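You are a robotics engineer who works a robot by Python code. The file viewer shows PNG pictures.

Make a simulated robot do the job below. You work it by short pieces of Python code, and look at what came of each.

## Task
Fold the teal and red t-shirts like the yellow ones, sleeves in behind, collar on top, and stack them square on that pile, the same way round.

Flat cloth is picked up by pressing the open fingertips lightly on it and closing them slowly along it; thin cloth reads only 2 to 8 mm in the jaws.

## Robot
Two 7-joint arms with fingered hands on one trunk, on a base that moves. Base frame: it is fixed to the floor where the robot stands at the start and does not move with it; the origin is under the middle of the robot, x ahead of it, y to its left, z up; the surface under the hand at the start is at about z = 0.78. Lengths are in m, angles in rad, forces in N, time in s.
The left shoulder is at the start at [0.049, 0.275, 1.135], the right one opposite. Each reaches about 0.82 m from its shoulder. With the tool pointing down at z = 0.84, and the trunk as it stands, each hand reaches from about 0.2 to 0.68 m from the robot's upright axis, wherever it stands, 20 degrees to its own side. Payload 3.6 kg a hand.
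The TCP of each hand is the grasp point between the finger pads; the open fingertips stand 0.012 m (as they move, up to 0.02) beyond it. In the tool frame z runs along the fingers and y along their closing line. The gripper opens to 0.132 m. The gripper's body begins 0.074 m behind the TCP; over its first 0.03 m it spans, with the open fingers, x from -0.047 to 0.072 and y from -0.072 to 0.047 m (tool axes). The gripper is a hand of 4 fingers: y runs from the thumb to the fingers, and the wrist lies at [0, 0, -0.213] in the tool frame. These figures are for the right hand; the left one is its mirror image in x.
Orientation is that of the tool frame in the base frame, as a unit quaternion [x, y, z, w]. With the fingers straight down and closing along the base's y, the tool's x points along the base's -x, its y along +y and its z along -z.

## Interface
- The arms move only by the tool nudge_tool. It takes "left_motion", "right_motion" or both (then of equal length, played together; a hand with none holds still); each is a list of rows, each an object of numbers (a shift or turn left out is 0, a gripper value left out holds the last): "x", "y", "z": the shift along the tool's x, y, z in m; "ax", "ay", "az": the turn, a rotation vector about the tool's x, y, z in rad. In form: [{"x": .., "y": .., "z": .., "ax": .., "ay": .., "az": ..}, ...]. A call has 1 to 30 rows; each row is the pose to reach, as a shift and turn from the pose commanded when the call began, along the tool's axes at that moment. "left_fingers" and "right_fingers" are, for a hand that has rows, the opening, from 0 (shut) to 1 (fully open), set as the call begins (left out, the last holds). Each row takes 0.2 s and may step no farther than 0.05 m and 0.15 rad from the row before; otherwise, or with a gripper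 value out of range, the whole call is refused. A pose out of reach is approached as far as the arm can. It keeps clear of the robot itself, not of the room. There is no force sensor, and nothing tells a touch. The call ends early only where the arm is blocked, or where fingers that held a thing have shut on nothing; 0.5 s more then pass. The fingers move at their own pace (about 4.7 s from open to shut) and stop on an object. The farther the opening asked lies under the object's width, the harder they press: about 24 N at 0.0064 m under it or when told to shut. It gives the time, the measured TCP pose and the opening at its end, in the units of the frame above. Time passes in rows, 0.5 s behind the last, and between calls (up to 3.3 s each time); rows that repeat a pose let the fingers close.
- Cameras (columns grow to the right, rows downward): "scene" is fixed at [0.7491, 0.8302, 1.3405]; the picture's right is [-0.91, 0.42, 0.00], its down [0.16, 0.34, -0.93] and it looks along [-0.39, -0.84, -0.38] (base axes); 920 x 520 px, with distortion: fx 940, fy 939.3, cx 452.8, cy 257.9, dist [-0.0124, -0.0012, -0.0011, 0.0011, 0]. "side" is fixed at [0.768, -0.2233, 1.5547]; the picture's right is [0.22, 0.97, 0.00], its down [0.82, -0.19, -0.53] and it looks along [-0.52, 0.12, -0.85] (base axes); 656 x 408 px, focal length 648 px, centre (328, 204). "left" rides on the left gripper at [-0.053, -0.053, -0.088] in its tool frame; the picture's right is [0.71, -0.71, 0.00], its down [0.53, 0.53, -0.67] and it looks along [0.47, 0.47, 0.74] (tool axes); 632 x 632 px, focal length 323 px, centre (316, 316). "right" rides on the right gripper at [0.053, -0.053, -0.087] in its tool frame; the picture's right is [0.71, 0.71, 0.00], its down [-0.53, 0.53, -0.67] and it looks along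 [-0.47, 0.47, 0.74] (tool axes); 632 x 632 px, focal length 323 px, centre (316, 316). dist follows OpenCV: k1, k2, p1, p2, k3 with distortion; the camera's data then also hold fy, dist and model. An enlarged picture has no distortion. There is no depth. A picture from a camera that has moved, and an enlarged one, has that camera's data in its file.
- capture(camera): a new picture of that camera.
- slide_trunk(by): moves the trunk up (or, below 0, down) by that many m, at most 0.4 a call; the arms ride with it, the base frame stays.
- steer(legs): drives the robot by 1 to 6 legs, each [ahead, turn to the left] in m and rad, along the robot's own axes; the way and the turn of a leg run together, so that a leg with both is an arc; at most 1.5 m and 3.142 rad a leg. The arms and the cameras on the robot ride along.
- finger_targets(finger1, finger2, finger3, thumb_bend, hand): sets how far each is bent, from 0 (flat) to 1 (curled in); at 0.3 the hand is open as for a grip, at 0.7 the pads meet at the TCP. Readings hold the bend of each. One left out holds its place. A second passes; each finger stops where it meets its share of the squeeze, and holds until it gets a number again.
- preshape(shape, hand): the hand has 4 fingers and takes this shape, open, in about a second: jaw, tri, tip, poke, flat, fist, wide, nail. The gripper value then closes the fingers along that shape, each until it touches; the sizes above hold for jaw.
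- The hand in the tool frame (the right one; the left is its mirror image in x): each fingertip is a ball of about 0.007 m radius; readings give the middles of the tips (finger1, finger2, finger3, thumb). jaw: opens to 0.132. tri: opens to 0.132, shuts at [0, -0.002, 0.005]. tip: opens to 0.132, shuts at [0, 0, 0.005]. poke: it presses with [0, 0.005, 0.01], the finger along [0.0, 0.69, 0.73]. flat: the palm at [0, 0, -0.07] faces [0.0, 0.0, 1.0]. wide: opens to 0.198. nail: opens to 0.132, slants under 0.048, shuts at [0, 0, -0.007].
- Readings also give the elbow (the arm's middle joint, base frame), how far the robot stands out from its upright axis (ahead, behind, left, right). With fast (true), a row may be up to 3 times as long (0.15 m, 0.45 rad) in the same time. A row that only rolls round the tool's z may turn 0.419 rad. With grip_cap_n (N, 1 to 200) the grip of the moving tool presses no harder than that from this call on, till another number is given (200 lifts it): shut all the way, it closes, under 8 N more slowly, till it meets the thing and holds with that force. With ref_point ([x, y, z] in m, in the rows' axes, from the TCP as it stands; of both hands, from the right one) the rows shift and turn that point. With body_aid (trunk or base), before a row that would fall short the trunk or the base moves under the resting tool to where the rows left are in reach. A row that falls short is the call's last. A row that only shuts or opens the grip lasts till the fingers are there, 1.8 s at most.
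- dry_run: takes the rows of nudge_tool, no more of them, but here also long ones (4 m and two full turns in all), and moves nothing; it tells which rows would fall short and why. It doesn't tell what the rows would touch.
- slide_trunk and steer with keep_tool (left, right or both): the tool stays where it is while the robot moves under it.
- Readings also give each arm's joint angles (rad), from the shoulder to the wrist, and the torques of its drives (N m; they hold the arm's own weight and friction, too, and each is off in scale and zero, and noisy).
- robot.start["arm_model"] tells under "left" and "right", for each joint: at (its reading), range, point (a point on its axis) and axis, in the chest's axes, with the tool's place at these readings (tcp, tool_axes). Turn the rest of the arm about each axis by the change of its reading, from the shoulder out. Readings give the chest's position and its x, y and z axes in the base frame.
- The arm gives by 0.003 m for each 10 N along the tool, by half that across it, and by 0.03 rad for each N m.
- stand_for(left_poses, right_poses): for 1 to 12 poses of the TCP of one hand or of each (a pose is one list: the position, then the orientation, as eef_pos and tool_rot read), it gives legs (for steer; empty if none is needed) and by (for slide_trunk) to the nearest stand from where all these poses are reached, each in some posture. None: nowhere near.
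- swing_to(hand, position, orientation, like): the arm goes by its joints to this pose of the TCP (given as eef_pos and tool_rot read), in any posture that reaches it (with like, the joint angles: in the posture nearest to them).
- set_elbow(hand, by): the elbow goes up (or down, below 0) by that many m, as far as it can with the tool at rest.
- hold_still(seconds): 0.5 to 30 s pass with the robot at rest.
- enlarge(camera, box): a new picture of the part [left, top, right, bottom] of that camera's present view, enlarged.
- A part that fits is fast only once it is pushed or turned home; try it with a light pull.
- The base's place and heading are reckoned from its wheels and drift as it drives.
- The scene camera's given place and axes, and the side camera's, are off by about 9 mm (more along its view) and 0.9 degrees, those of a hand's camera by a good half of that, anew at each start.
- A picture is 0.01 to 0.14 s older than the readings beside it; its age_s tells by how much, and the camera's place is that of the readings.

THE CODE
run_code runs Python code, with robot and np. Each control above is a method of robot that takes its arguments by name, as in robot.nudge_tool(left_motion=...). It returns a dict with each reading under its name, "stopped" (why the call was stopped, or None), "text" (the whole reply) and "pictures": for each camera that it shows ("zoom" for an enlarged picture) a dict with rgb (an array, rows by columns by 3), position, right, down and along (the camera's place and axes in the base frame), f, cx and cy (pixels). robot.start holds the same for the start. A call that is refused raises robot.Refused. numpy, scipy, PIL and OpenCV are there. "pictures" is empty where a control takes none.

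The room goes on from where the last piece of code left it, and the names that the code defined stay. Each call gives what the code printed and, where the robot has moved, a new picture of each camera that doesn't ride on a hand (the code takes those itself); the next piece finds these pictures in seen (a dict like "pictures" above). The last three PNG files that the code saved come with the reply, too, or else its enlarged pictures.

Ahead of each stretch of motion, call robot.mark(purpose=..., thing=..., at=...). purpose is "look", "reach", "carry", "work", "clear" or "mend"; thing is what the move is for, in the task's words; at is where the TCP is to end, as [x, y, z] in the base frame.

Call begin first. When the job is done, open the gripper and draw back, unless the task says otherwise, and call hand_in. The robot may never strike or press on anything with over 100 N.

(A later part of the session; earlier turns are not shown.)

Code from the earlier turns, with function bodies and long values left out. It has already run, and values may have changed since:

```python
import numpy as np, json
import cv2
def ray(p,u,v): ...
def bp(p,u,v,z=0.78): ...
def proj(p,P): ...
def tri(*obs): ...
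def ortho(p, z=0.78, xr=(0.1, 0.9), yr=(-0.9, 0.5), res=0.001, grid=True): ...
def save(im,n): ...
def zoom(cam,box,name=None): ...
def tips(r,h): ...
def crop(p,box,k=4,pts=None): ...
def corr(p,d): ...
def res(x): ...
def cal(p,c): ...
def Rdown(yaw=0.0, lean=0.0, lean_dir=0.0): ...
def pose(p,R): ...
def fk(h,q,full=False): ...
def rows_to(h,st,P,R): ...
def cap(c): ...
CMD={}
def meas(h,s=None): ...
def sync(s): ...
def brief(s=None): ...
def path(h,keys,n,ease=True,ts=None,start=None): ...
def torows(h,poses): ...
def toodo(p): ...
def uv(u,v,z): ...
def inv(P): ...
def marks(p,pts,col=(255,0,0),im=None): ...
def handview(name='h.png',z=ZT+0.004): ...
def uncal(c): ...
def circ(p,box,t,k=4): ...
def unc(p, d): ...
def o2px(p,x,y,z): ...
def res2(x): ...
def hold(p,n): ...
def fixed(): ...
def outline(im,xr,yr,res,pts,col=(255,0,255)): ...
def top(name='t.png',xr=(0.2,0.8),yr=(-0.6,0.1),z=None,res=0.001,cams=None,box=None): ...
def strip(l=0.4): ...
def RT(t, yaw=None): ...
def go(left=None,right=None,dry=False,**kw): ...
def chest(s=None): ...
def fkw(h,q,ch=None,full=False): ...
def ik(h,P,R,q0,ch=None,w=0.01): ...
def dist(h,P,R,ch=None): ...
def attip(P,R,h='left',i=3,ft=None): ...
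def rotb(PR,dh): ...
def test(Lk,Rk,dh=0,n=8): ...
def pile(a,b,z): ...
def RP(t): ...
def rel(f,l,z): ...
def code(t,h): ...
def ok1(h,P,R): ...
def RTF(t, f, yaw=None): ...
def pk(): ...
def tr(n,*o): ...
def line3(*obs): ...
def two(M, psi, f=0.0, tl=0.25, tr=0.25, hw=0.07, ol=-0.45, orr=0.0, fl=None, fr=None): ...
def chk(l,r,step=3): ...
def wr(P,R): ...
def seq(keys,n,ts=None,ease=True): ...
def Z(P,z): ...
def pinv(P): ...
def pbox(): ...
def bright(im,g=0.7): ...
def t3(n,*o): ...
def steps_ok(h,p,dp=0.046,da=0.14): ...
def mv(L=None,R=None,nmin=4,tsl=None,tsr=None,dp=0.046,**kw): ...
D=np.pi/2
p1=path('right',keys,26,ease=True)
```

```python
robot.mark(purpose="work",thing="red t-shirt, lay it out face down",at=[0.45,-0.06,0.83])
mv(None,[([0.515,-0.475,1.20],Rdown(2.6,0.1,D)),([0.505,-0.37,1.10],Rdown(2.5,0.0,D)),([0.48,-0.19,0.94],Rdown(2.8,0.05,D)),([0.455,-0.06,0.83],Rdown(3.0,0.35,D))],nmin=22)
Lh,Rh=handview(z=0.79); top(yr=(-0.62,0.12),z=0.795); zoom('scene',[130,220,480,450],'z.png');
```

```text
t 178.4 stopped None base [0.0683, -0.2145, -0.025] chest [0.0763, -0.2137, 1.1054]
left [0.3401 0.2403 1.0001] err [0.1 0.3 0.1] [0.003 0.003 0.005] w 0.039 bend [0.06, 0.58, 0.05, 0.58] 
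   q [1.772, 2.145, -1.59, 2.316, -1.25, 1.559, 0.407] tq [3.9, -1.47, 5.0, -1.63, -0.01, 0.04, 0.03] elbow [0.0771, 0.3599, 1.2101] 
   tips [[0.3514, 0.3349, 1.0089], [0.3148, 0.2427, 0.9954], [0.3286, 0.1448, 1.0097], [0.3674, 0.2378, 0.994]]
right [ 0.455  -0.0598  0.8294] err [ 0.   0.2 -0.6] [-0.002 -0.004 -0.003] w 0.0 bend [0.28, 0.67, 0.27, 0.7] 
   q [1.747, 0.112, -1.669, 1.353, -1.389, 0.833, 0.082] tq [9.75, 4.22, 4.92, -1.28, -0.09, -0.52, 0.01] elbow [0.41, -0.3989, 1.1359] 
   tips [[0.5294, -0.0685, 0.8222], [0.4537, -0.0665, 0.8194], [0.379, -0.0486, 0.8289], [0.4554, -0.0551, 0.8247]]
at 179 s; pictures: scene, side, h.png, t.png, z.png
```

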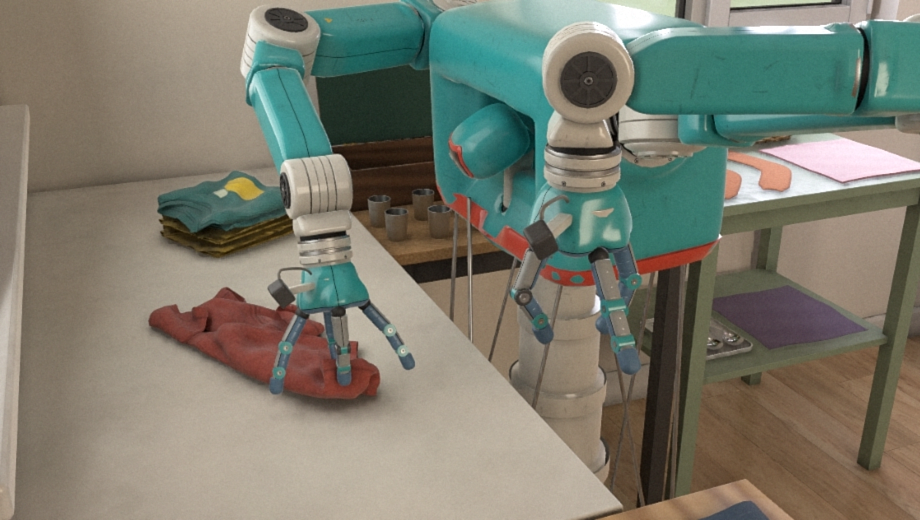

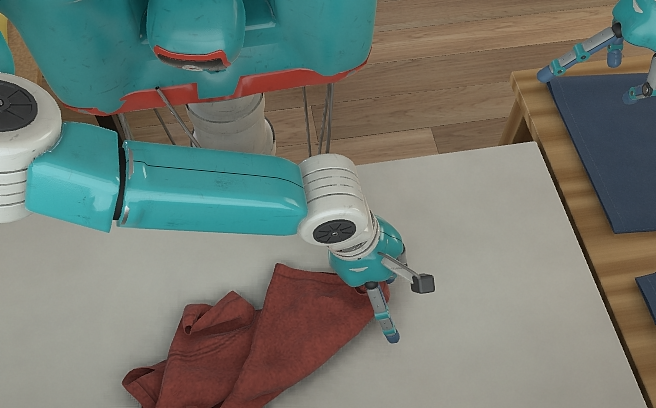

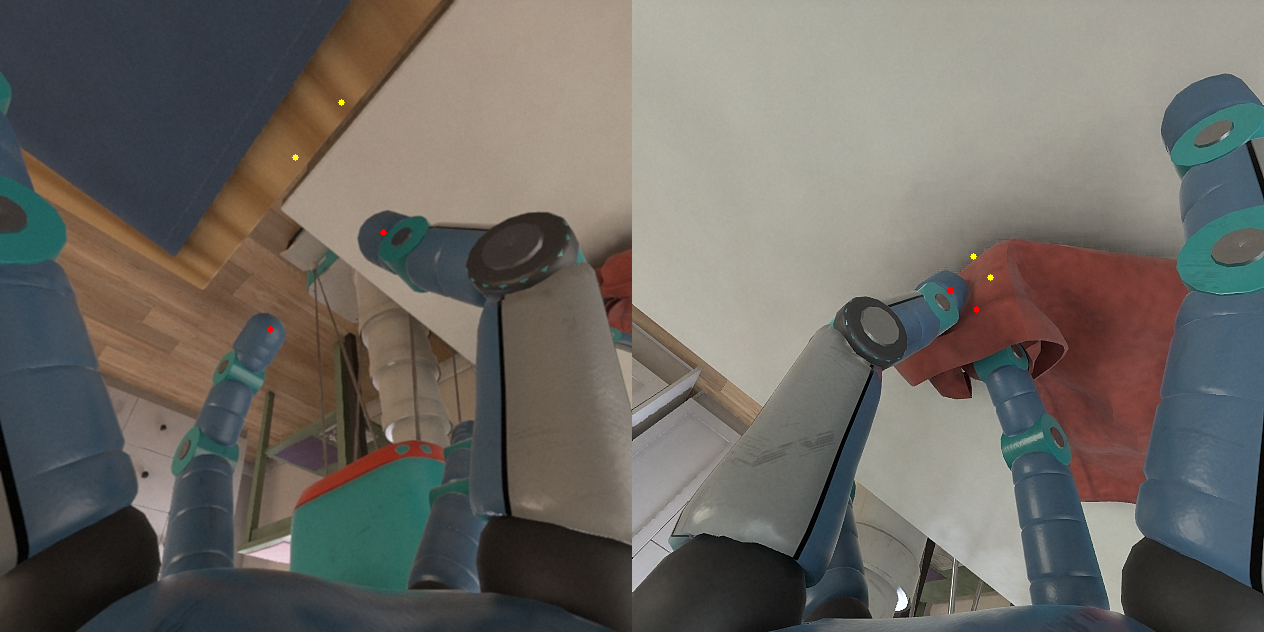

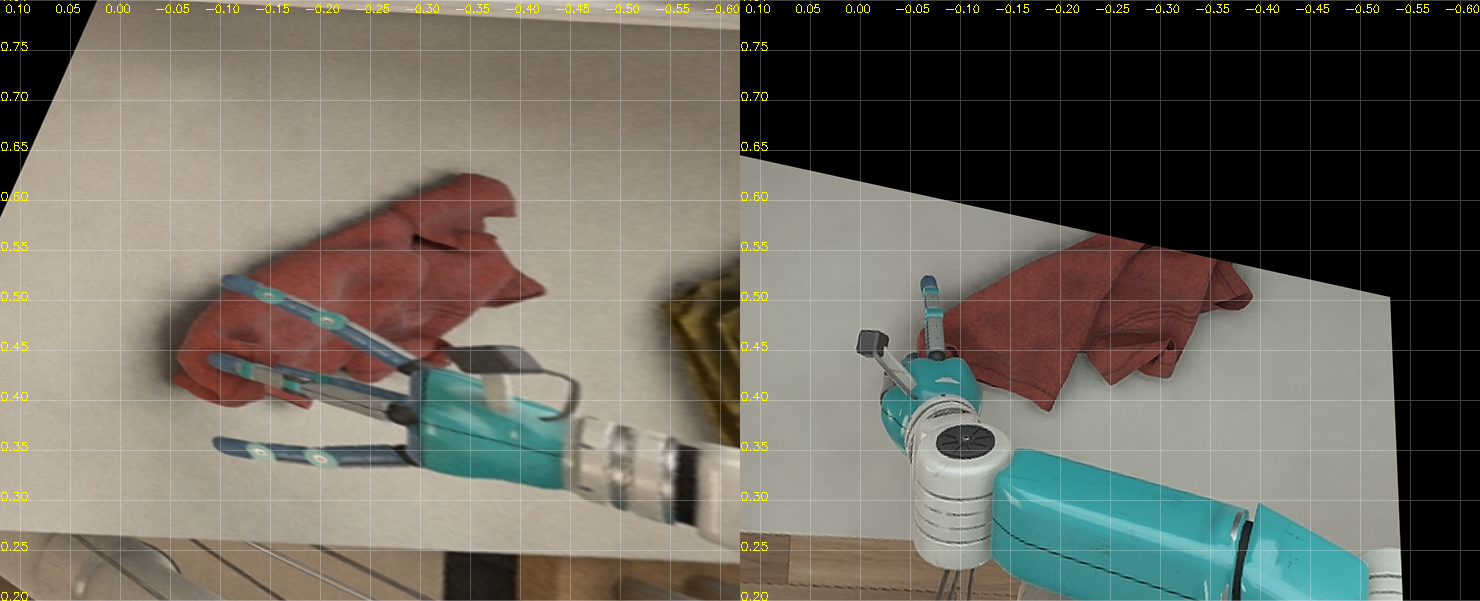

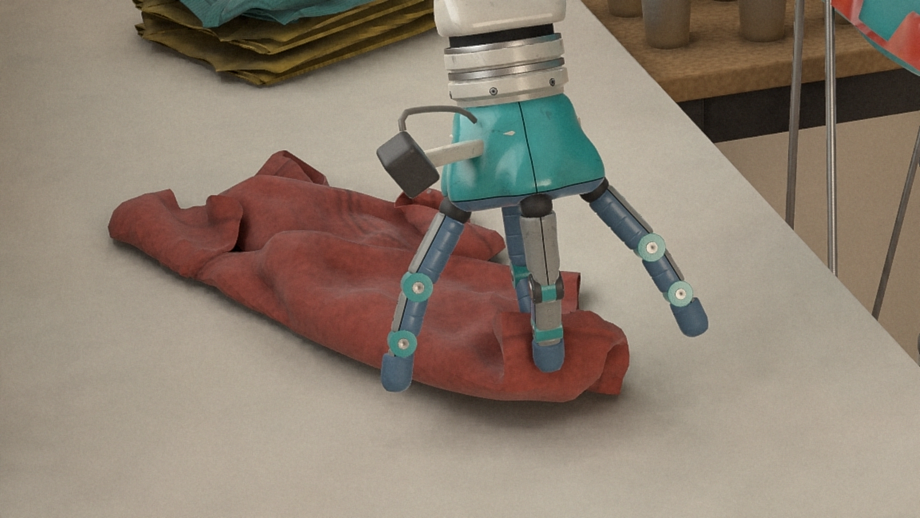

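```python
robot.mark(purpose="clear",thing="red t-shirt",at=[0.40,-0.40,0.98])
go(None,hold(path('right',[([0.455,-0.05,0.818],Rdown(3.0,0.4,D))],2),3),rf=0.26,quiet=True)
mv(None,[([0.452,-0.005,0.818],Rdown(3.0,0.65,D)),([0.45,0.0,0.87],Rdown(2.9,0.65,D)),([0.43,-0.2,0.97],Rdown(2.3,0.3,D)),([0.40,-0.42,0.99],Rdown(1.5))],nmin=20,quiet=True)
Lh,Rh=handview(z=0.79); top(yr=(-0.55,0.12),z=0.795); zS=toodo(cal(zoom('scene',[130,250,430,450],'z.png'),'scene'))
```

```text
at 185 s; pictures: scene, side, h.png, t.png, z.png
```

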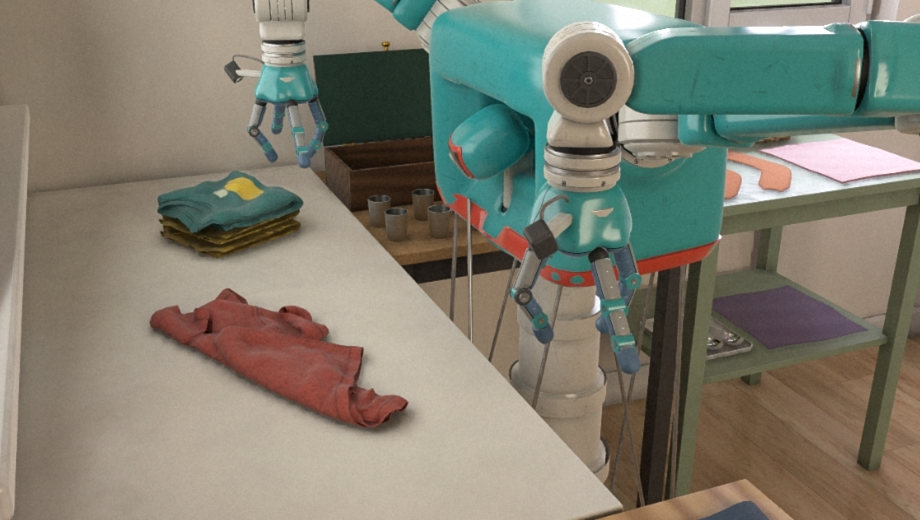

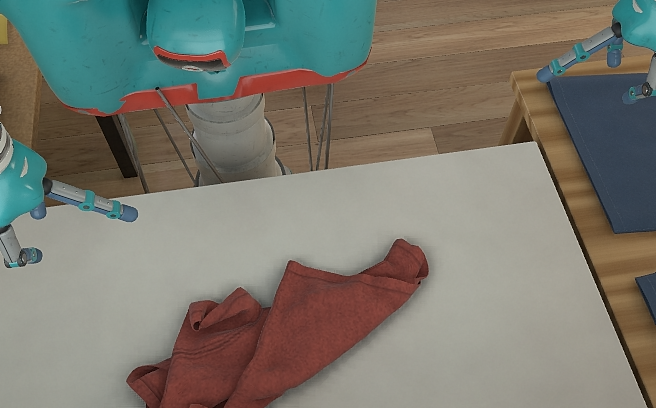

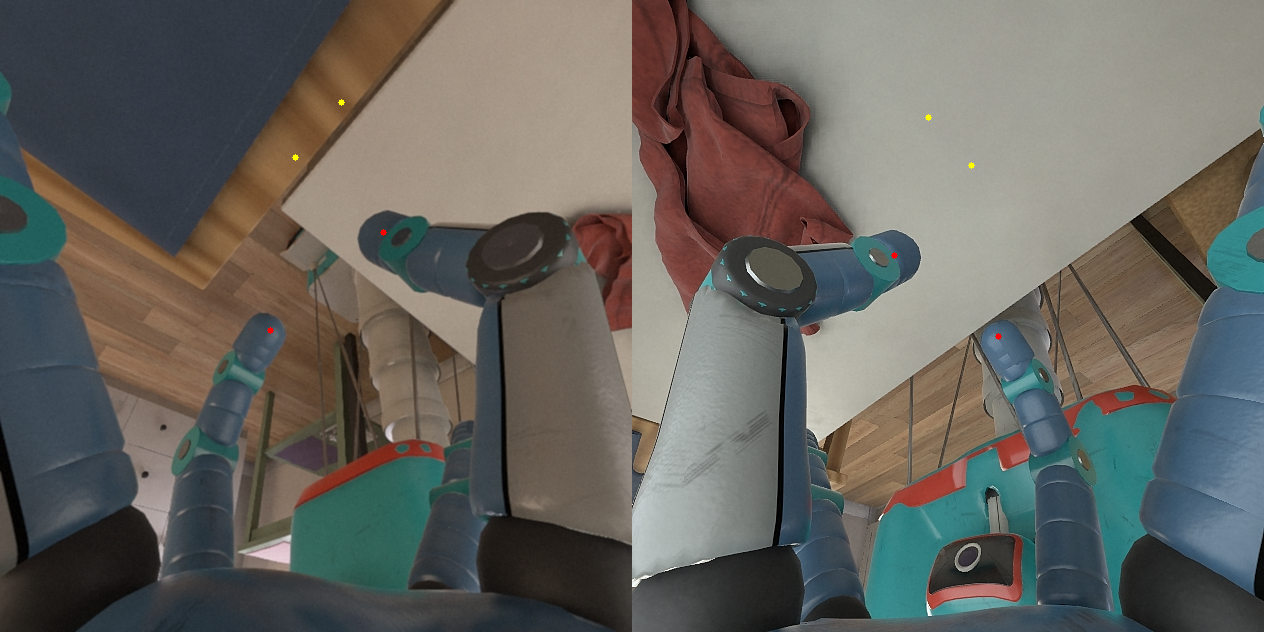

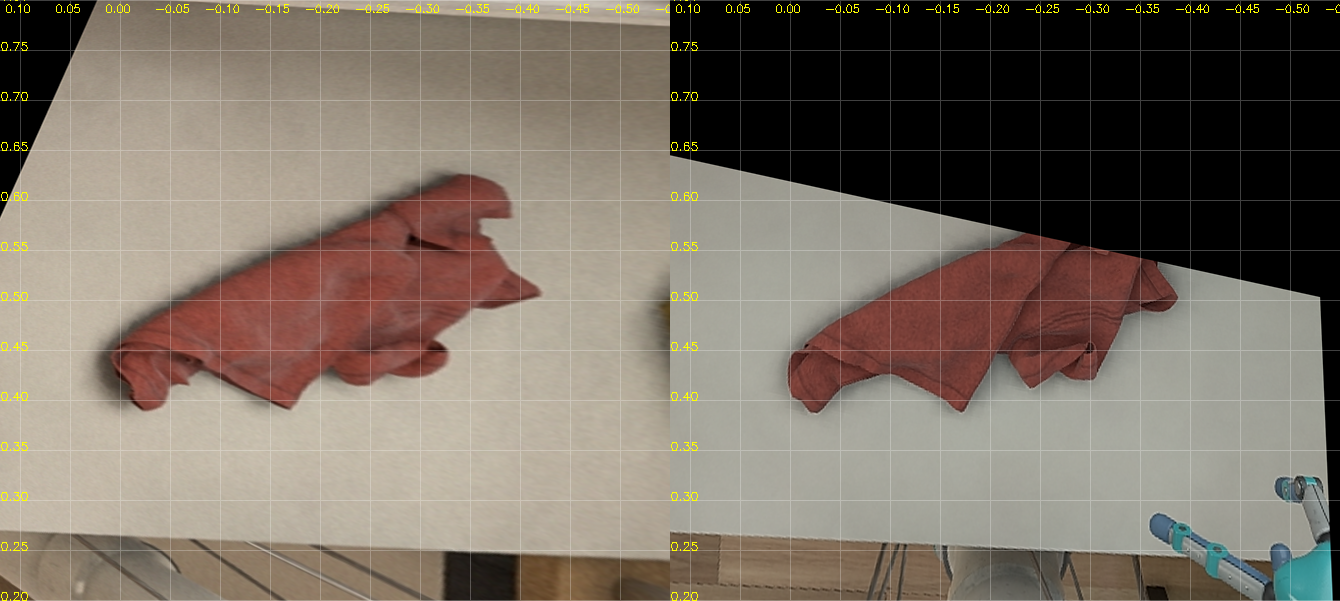

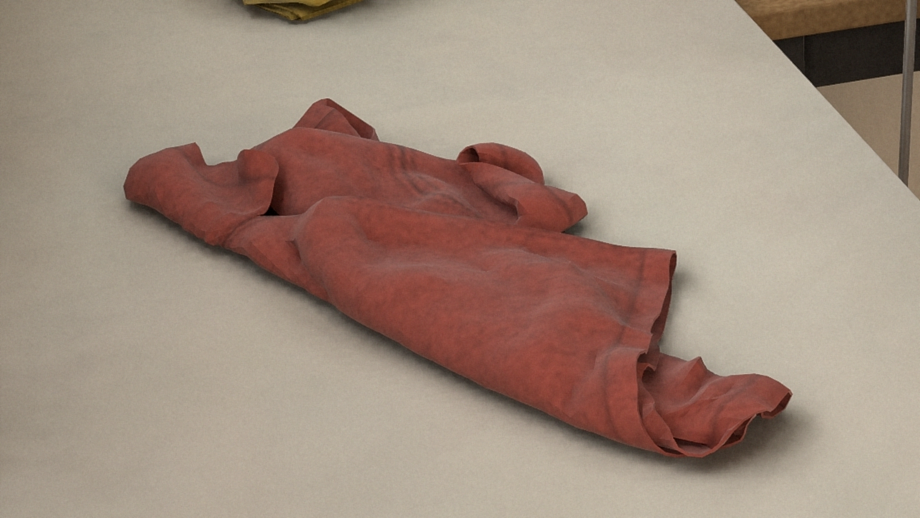

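```python
zD=toodo(cal(zoom('side',[270,215,450,327]),'side')); save(bright(cv2.resize(zD['rgb'],None,fx=1.5,fy=1.5,interpolation=cv2.INTER_CUBIC)),'a.png')
zD2=toodo(cal(zoom('side',[110,270,330,407]),'side')); save(bright(cv2.resize(zD2['rgb'],None,fx=1.5,fy=1.5,interpolation=cv2.INTER_CUBIC)),'b.png')
zR=cal(zoom('right',[0,0,300,300]),'right'); save(bright(zR['rgb']),'c.png')
```

```text
at 185 s; pictures: a.png, b.png, c.png
```

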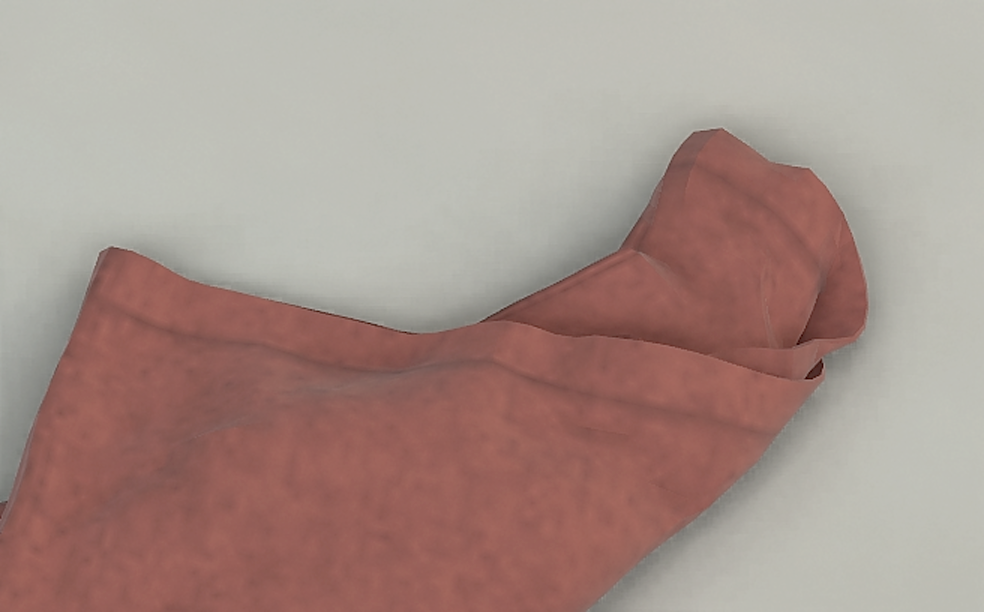

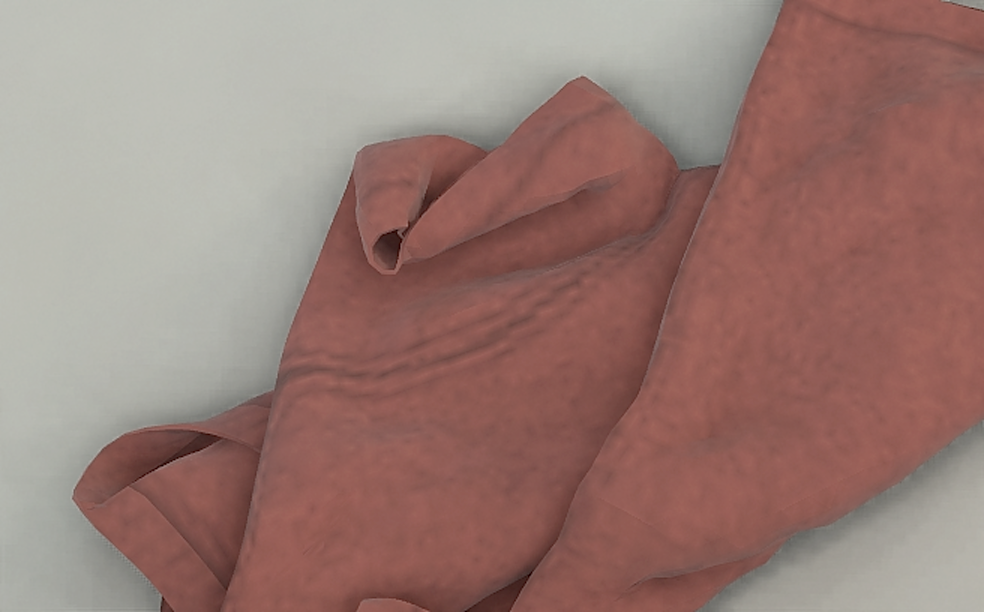

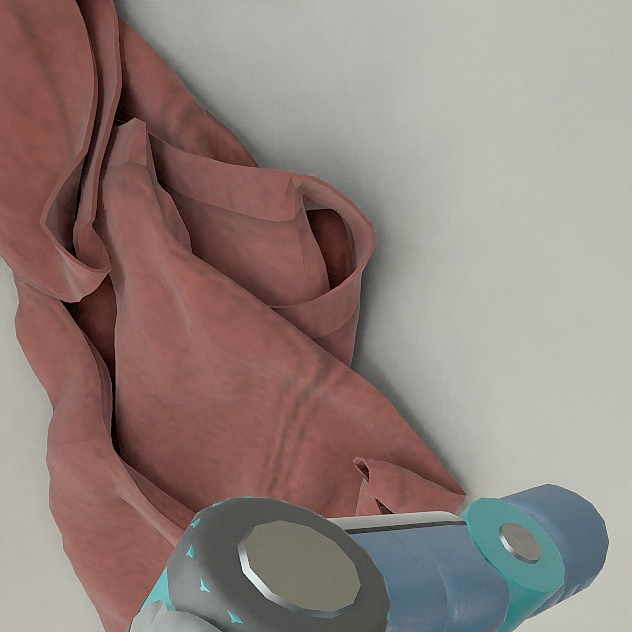

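```python
Acor=t3('A',(zD,108/1.5,248/1.5),(zS,675,253)); Bcor=t3('B',(zD,715/1.5,130/1.5),(zS,791,395))
t3('A hem',(zD,420/1.5,335/1.5),(zS,655,335)); t3('B hem',(zD,810/1.5,170/1.5),(zS,752,418))
def dirv(h): return np.array([np.cos(h),np.sin(h),0])
hA=np.radians(-28); RA=Rdown(hA+np.pi/2)
PA=np.r_[Acor[:2],0]+0.013*dirv(hA)+0.017*dirv(hA+np.pi/2)
robot.mark(purpose="reach",thing="red t-shirt, upper hem corner",at=list(Z(PA,0.795)))
mv([([0.40,0.12,0.92],Rdown(0.9))],[([0.405,-0.25,0.90],Rdown(1.2)),(Z(PA,0.835),RA)],nmin=10,lf=0.225,rf=0.225)
Lh,Rh=handview(z=0.787)
```

```text
A [ 0.3889 -0.1711  0.7926] [0.0009, 0.0009]
B [ 0.3894 -0.0212  0.7946] [0.0007, 0.0007]
A hem [ 0.4244 -0.1031  0.7897] [0.0001, 0.0001]
B hem [ 0.4115 -0.004   0.8004] [0.0042, 0.0042]
t 188.2 stopped None base [0.0683, -0.2145, -0.025] chest [0.0765, -0.2139, 1.1049]
left [0.3998 0.1201 0.9202] err [-0.2  0.1  0.2] [-0.002 -0.001  0.002] w 0.029 bend [0.08, 0.61, 0.05, 0.61] 
   q [1.689, 1.644, -1.695, 2.361, -1.438, 1.265, 0.356] tq [8.37, 1.39, 4.97, -1.05, -0.05, 0.06, 0.08] elbow [0.2299, 0.3411, 1.2171] 
   tips [[0.4574, 0.1927, 0.9275], [0.3834, 0.1328, 0.9149], [0.3406, 0.0444, 0.9291], [0.4168, 0.1056, 0.9157]]
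right [ 0.4089 -0.1621  0.8354] err [0.5 0.1 0.4] [-0.     0.004  0.005] w 0.029 bend [0.11, 0.61, 0.06, 0.61] 
   q [2.014, 0.183, -1.881, 1.648, -1.197, 0.913, 2.114] tq [8.91, 4.48, 4.04, -2.22, 0.01, 0.07, -0.14] elbow [0.3961, -0.3968, 1.218] 
   tips [[0.3671, -0.2418, 0.8404], [0.3889, -0.1521, 0.8288], [0.453, -0.0774, 0.8433], [0.4272, -0.1719, 0.8311]]
at 188 s; pictures: scene, side, h.png
```

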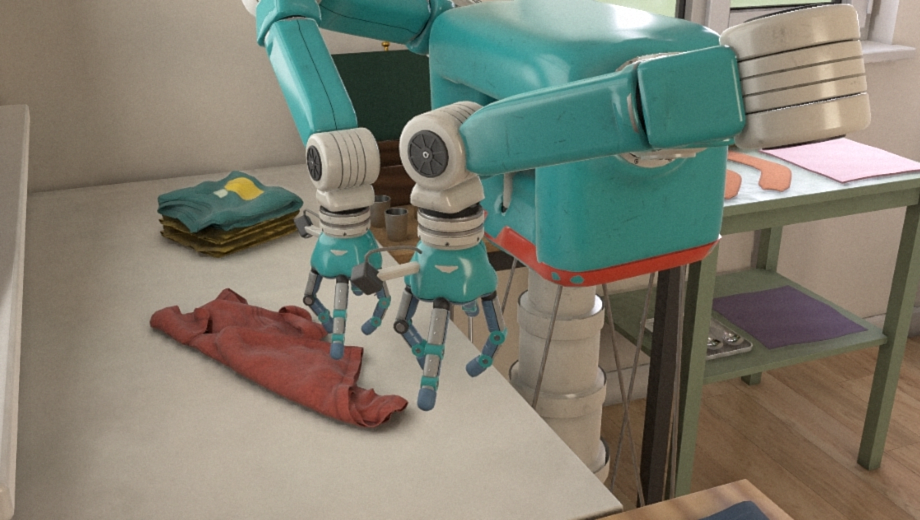

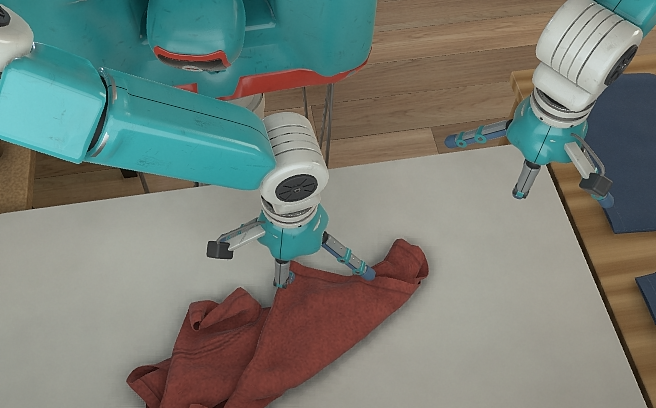

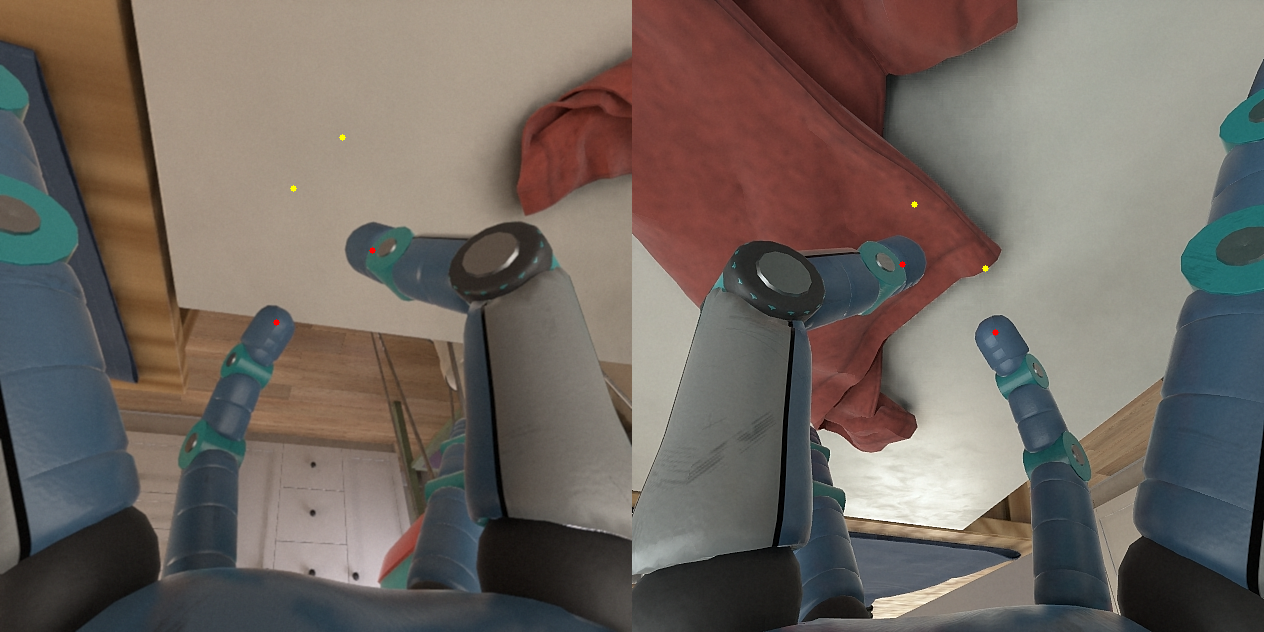

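```python
PA=PA-0.004*dirv(hA)+0.002*dirv(hA+np.pi/2)
mv(None,[(Z(PA,0.7935),RA)],nmin=5)
go(None,[CMD['right']]*7,rf=0,quiet=True)
robot.mark(purpose="work",thing="red t-shirt, open it out by the hem corners",at=[0.52,-0.17,0.92])
hB=np.radians(-35); RB=Rdown(hB+np.pi/2)
mv([([0.395,-0.0,0.86],RB)],[(Z(PA,0.83)+[0.005,0,0],RA),([0.46,-0.17,0.90],Rdown(1.5)),([0.53,-0.175,0.92],Rdown(2.0))],nmin=11)
Lh,Rh=handview(z=0.787); zS=toodo(cal(zoom('scene',[130,250,450,450],'z.png'),'scene'))
```

```text
t 189.7 stopped None base [0.0683, -0.2145, -0.025] chest [0.0759, -0.214, 1.105]
left [0.3994 0.1201 0.9204] err [-0.6  0.1  0.4] [-0.002 -0.001  0.004] w 0.029 bend [0.08, 0.61, 0.05, 0.61] 
   q [1.689, 1.644, -1.695, 2.361, -1.438, 1.264, 0.356] tq [8.12, 0.51, 5.16, -1.17, -0.08, 0.02, 0.08] elbow [0.2299, 0.3411, 1.2171] 
   tips [[0.4569, 0.1928, 0.9277], [0.383, 0.1327, 0.9151], [0.3404, 0.0443, 0.9293], [0.4164, 0.1057, 0.9159]]
right [ 0.4069 -0.1583  0.7978] err [1.1 0.2 4.3] [-0.002 -0.001  0.002] w 0.0302 bend [0.11, 0.61, 0.06, 0.6] 
   q [1.96, 0.115, -1.934, 1.6, -1.25, 0.86, 2.147] tq [7.45, 3.1, 2.03, -1.05, -0.12, -0.5, -0.03] elbow [0.398, -0.3839, 1.1929] 
   tips [[0.3649, -0.2379, 0.8027], [0.3879, -0.1488, 0.793], [0.4512, -0.0737, 0.8058], [0.4252, -0.1681, 0.7936]]
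t 197.4 stopped None base [0.0683, -0.2145, -0.025] chest [0.0769, -0.2137, 1.1038]
left [3.955e-01 2.000e-04 8.601e-01] err [0.5 0.2 0.1] [ 0.003 -0.005 -0.004] w 0.029 bend [0.08, 0.61, 0.05, 0.61] 
   q [1.628, 1.168, -1.707, 2.363, -1.642, 1.18, 0.918] tq [10.61, 1.64, 4.84, 0.07, -0.14, 0.0, 0.1] elbow [0.3531, 0.2643, 1.1871] 
   tips [[0.4491, 0.0758, 0.868], [0.3785, 0.012, 0.8547], [0.3404, -0.0786, 0.8684], [0.4133, -0.0133, 0.8557]]
right [ 0.5307 -0.1755  0.9205] err [ 0.7 -0.5  0.5] [ 0.003  0.001 -0.002] w 0.009 bend [0.27, 0.73, 0.2, 0.63] 
   q [1.92, 0.276, -1.67, 1.23, -1.152, 1.288, 0.792] tq [11.11, 4.38, 4.46, -2.75, -0.05, -0.15, -0.04] elbow [0.4091, -0.4299, 1.204] 
   tips [[0.5623, -0.2433, 0.9167], [0.5336, -0.1742, 0.9167], [0.4972, -0.1019, 0.9185], [0.5442, -0.1694, 0.9176]]
at 200 s; pictures: scene, side, h.png, z.png
```

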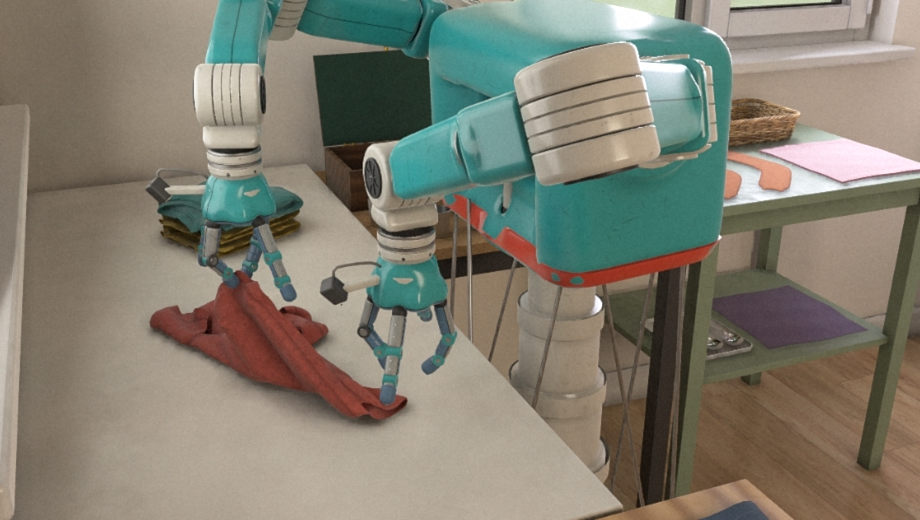

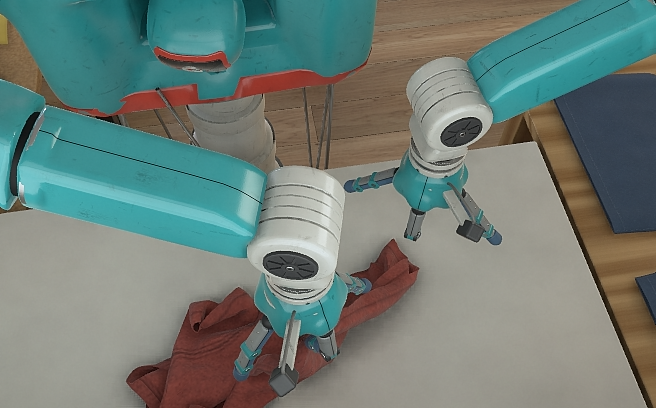

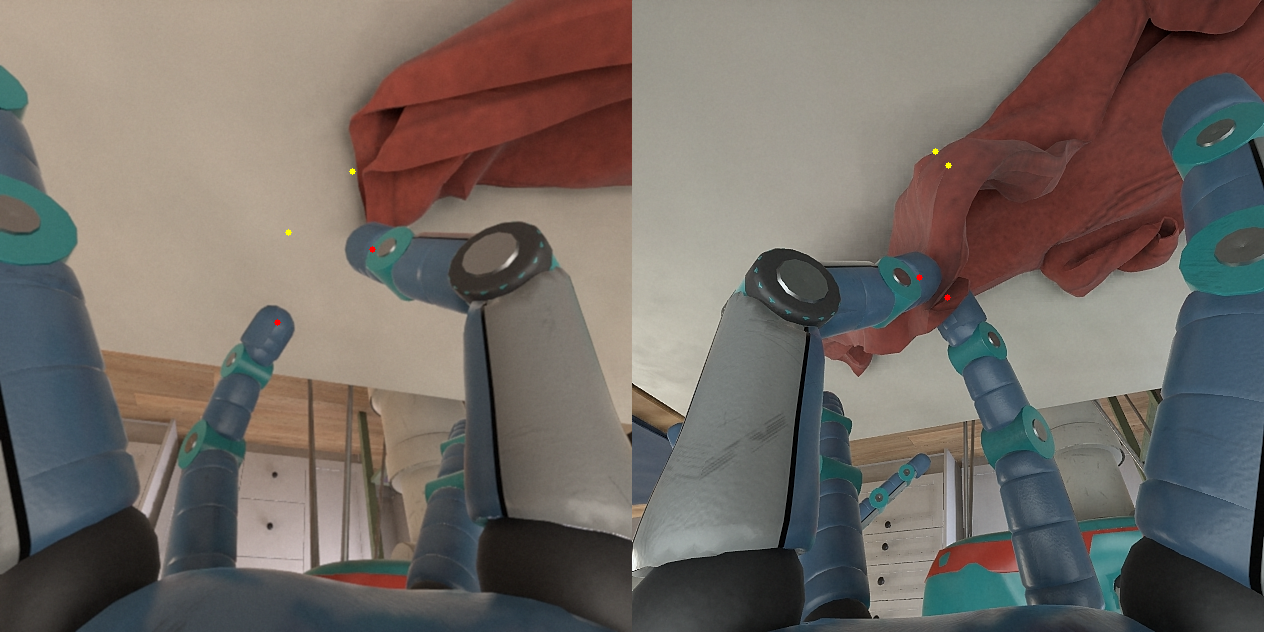

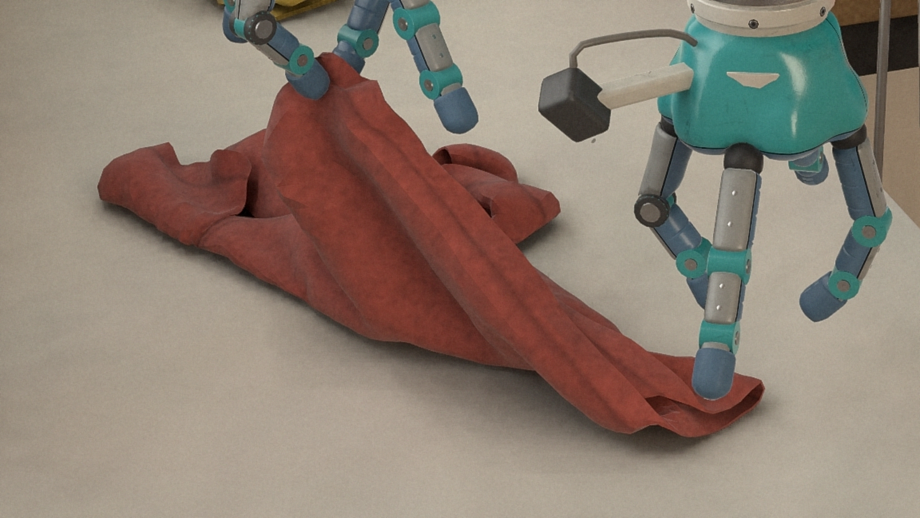

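```python
import inspect, time
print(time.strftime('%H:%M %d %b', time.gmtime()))
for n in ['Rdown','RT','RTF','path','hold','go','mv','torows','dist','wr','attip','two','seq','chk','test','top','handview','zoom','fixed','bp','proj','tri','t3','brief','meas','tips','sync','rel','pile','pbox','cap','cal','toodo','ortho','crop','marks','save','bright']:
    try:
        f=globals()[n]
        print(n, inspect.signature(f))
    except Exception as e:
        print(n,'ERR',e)
brief()
Lh,Rh=handview(0.79)
```

```text
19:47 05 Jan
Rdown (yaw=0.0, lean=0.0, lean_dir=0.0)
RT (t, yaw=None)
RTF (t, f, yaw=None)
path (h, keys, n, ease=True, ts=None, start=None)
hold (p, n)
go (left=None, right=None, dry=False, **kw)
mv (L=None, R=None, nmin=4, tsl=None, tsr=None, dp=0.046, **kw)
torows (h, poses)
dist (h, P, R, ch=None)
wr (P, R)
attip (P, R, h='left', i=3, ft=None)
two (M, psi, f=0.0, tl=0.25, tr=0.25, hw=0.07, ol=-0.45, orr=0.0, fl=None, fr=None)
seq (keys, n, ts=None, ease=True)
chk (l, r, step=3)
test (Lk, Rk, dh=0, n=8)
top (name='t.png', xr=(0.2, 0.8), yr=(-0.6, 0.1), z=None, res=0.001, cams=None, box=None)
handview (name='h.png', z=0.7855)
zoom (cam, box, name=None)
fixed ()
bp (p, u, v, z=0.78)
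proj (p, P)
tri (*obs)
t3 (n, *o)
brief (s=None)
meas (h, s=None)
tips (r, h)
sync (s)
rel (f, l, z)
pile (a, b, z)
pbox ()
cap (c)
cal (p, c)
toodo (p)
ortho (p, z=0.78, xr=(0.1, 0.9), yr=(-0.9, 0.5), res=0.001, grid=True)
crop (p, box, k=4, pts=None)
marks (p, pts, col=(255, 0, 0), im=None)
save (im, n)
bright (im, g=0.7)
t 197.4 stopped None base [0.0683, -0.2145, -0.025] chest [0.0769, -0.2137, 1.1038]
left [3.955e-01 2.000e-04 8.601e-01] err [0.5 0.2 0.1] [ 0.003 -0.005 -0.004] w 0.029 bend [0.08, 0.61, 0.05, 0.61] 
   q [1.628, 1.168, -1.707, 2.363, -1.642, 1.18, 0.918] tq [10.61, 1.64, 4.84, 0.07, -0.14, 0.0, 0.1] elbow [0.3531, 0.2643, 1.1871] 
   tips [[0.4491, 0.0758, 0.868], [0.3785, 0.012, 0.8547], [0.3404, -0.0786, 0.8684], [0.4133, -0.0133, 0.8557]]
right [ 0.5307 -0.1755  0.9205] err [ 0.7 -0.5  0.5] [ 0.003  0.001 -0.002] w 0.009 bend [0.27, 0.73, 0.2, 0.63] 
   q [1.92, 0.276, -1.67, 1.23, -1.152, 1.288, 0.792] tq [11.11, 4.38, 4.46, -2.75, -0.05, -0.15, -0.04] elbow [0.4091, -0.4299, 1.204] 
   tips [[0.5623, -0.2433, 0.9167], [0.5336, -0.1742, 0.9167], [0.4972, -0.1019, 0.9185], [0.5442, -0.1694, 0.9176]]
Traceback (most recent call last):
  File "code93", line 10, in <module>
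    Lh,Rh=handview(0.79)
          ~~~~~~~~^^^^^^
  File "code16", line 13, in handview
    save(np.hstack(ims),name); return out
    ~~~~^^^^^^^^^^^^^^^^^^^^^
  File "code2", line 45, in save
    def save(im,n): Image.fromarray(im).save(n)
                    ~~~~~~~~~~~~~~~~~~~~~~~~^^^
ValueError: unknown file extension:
at 205 s; pictures: none, as the robot has not moved
```

```python
Lh,Rh=handview('h.png',0.79)
S,D=fixed() if False else (cap('scene'),cap('side'))
save(S['rgb'],'s.png'); save(D['rgb'],'d.png')
```

```text
at 211 s; pictures: h.png, s.png, d.png
```

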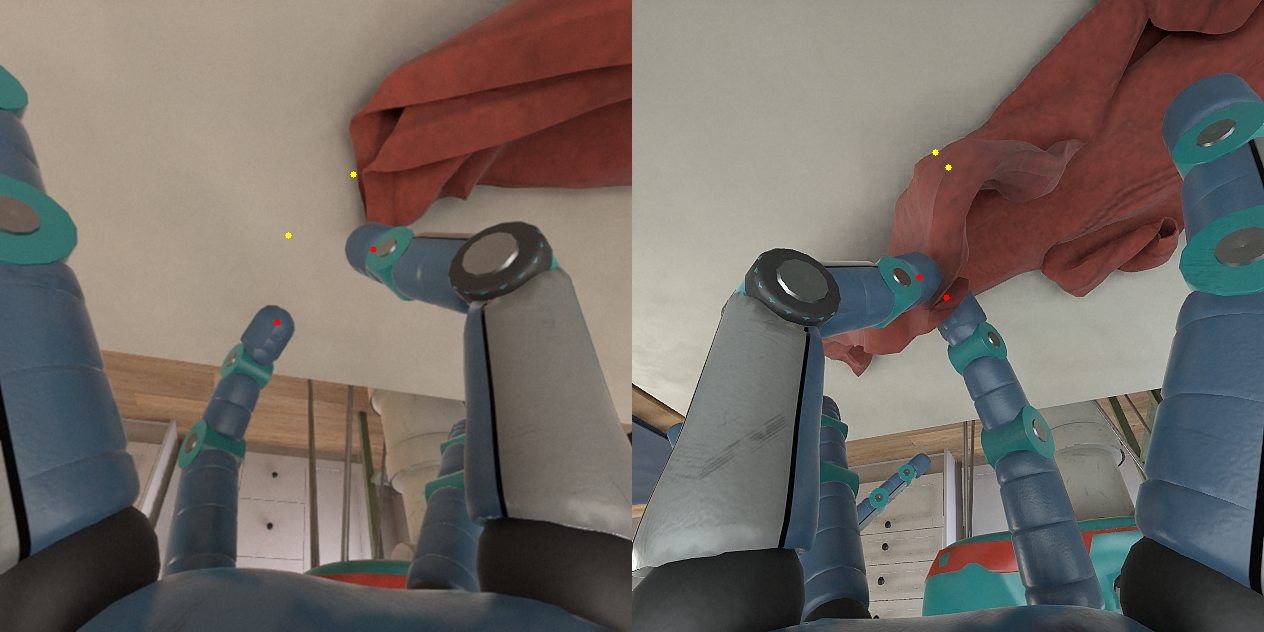

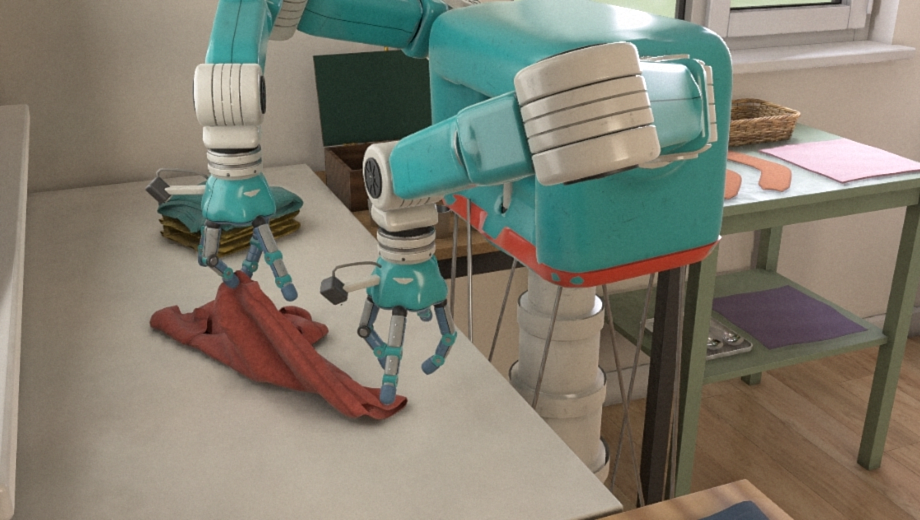

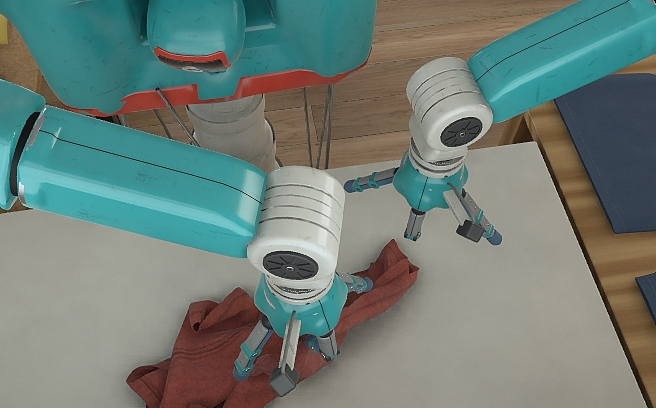

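```python
zS=zoom('scene',[320,350,440,440],'zS.png')
zD=zoom('side',[350,220,440,300],'zD.png')
zL=zoom('left',[320,60,520,260],'zL.png')
print(zS['rgb'].shape,zD['rgb'].shape,zL['rgb'].shape)
```

```text
(518, 920, 3) (408, 656, 3) (632, 632, 3)
at 216 s; pictures: zS.png, zD.png, zL.png
```

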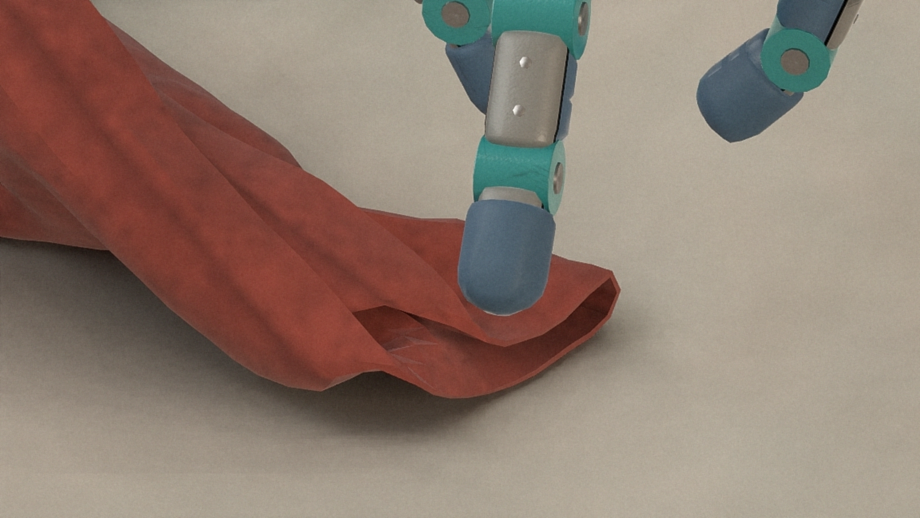

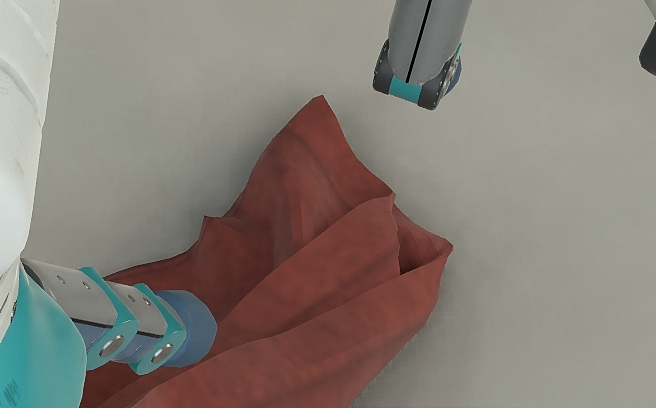

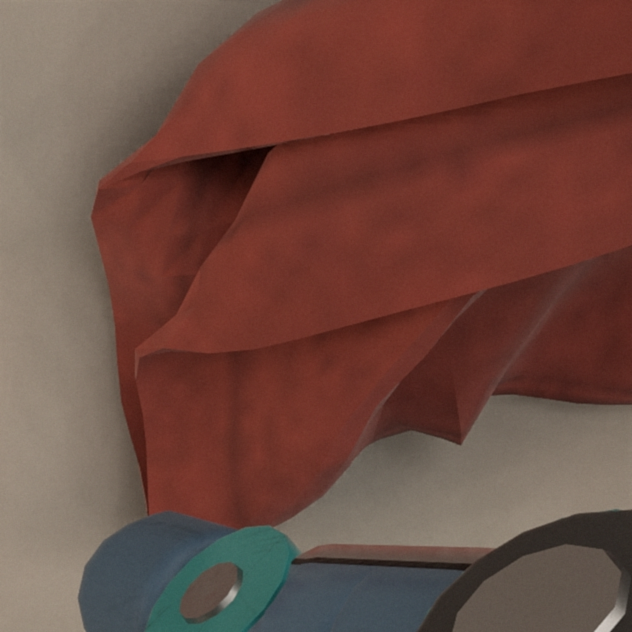

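```python
t3('B',(zS,616,280),(zD,322,97))
t3('toplayer kink',(zS,505,346),(zD,393,195),(zL,138,352))
t3('bottom kink',(zS,455,398),(zD,452,246),(zL,95,200))
for nm,(u,v) in dict(e1=(262,152),e2=(230,215),e3=(205,217),e4=(190,250),e5=(350,155)).items():
    print(nm,np.round(bp(zD,u,v,0.788),4))
print(np.round(CMD['left'][0],4) if isinstance(CMD['left'],(tuple,list)) else CMD['left'])
print(RB)
top('t.png',(0.3,0.75),(-0.5,0.1),z=0.79)
```

```text
B [ 0.3856 -0.0436  0.788 ] [0.0135, 0.0135]
toplayer kink [ 0.4176 -0.0266  0.7855] [0.0105, 0.0156, 0.0087]
bottom kink [ 0.4347 -0.015   0.7848] [0.0087, 0.0158, 0.0093]
e1 [ 0.3829 -0.0612  0.788 ]
e2 [ 0.3989 -0.0743  0.788 ]
e3 [ 0.398  -0.0807  0.788 ]
e4 [ 0.4063 -0.0869  0.788 ]
e5 [ 0.3888 -0.039   0.788 ]
[0.395 0.    0.86 ]
[[-0.57357644 -0.81915204  0.        ]
 [-0.81915204  0.57357644  0.        ]
 [ 0.          0.         -1.        ]]
at 221 s; pictures: t.png
```

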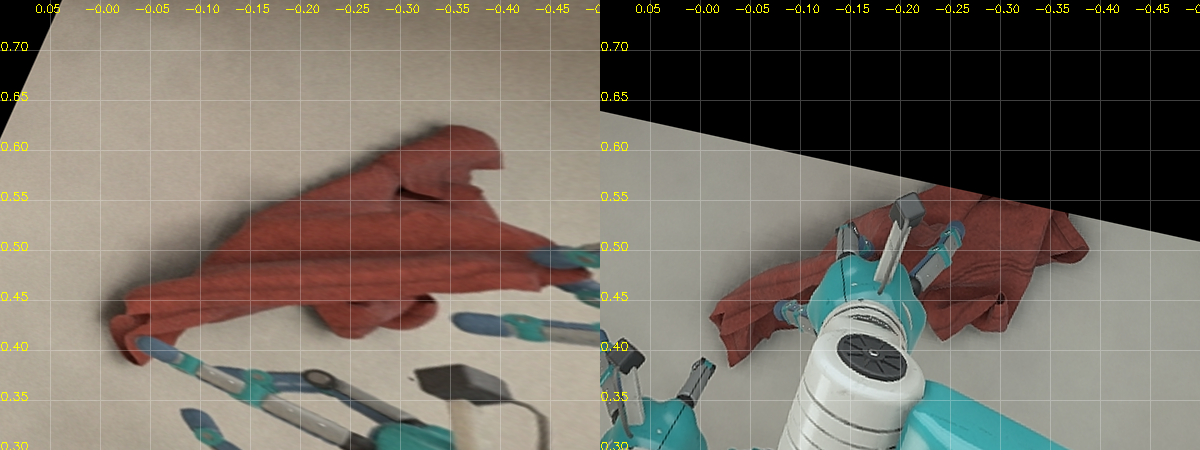

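```python
oS,oD=toodo(zS),toodo(zD)
t3('B',(oS,616,280),(oD,322,97))
t3('toplayer kink',(oS,505,346),(oD,393,195),(zL,138,352))
t3('bottom kink',(oS,455,398),(oD,452,246),(zL,95,200))
for nm,(u,v) in dict(B=(322,97),e1=(262,152),e2=(230,215),e3=(205,217),e4=(190,250),e5=(350,155)).items():
    print(nm,np.round(bp(oD,u,v,0.79),4))
for nm,(u,v) in dict(a=(147,512),b=(138,352),c=(95,200),d=(290,520),e=(380,430),f=(463,443)).items():
    print(nm,np.round(bp(zL,u,v,0.79),4),np.round(bp(zL,u,v,0.797),4))
```

```text
B [ 0.3934 -0.0399  0.788 ] [0.0135, 0.0135]
toplayer kink [ 0.4224 -0.0243  0.7853] [0.0127, 0.0127, 0.0056]
bottom kink [ 0.4391 -0.0128  0.7838] [0.0109, 0.0127, 0.0053]
B [ 0.3792 -0.0383  0.79  ]
e1 [ 0.3918 -0.058   0.79  ]
e2 [ 0.4079 -0.0708  0.79  ]
e3 [ 0.4071 -0.0772  0.79  ]
e4 [ 0.4155 -0.0833  0.79  ]
e5 [ 0.3975 -0.0357  0.79  ]
a [ 0.3992 -0.026   0.79  ] [ 0.4023 -0.0243  0.797 ]
b [ 0.4234 -0.0178  0.79  ] [ 0.4254 -0.0165  0.797 ]
c [ 0.4414 -0.0068  0.79  ] [ 0.4427 -0.006   0.797 ]
d [ 0.4019 -0.0497  0.79  ] [ 0.4049 -0.0469  0.797 ]
e [ 0.4185 -0.058   0.79  ] [ 0.4208 -0.0549  0.797 ]
f [ 0.4188 -0.0717  0.79  ] [ 0.4211 -0.068   0.797 ]
at 221 s; pictures: none, as the robot has not moved
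```

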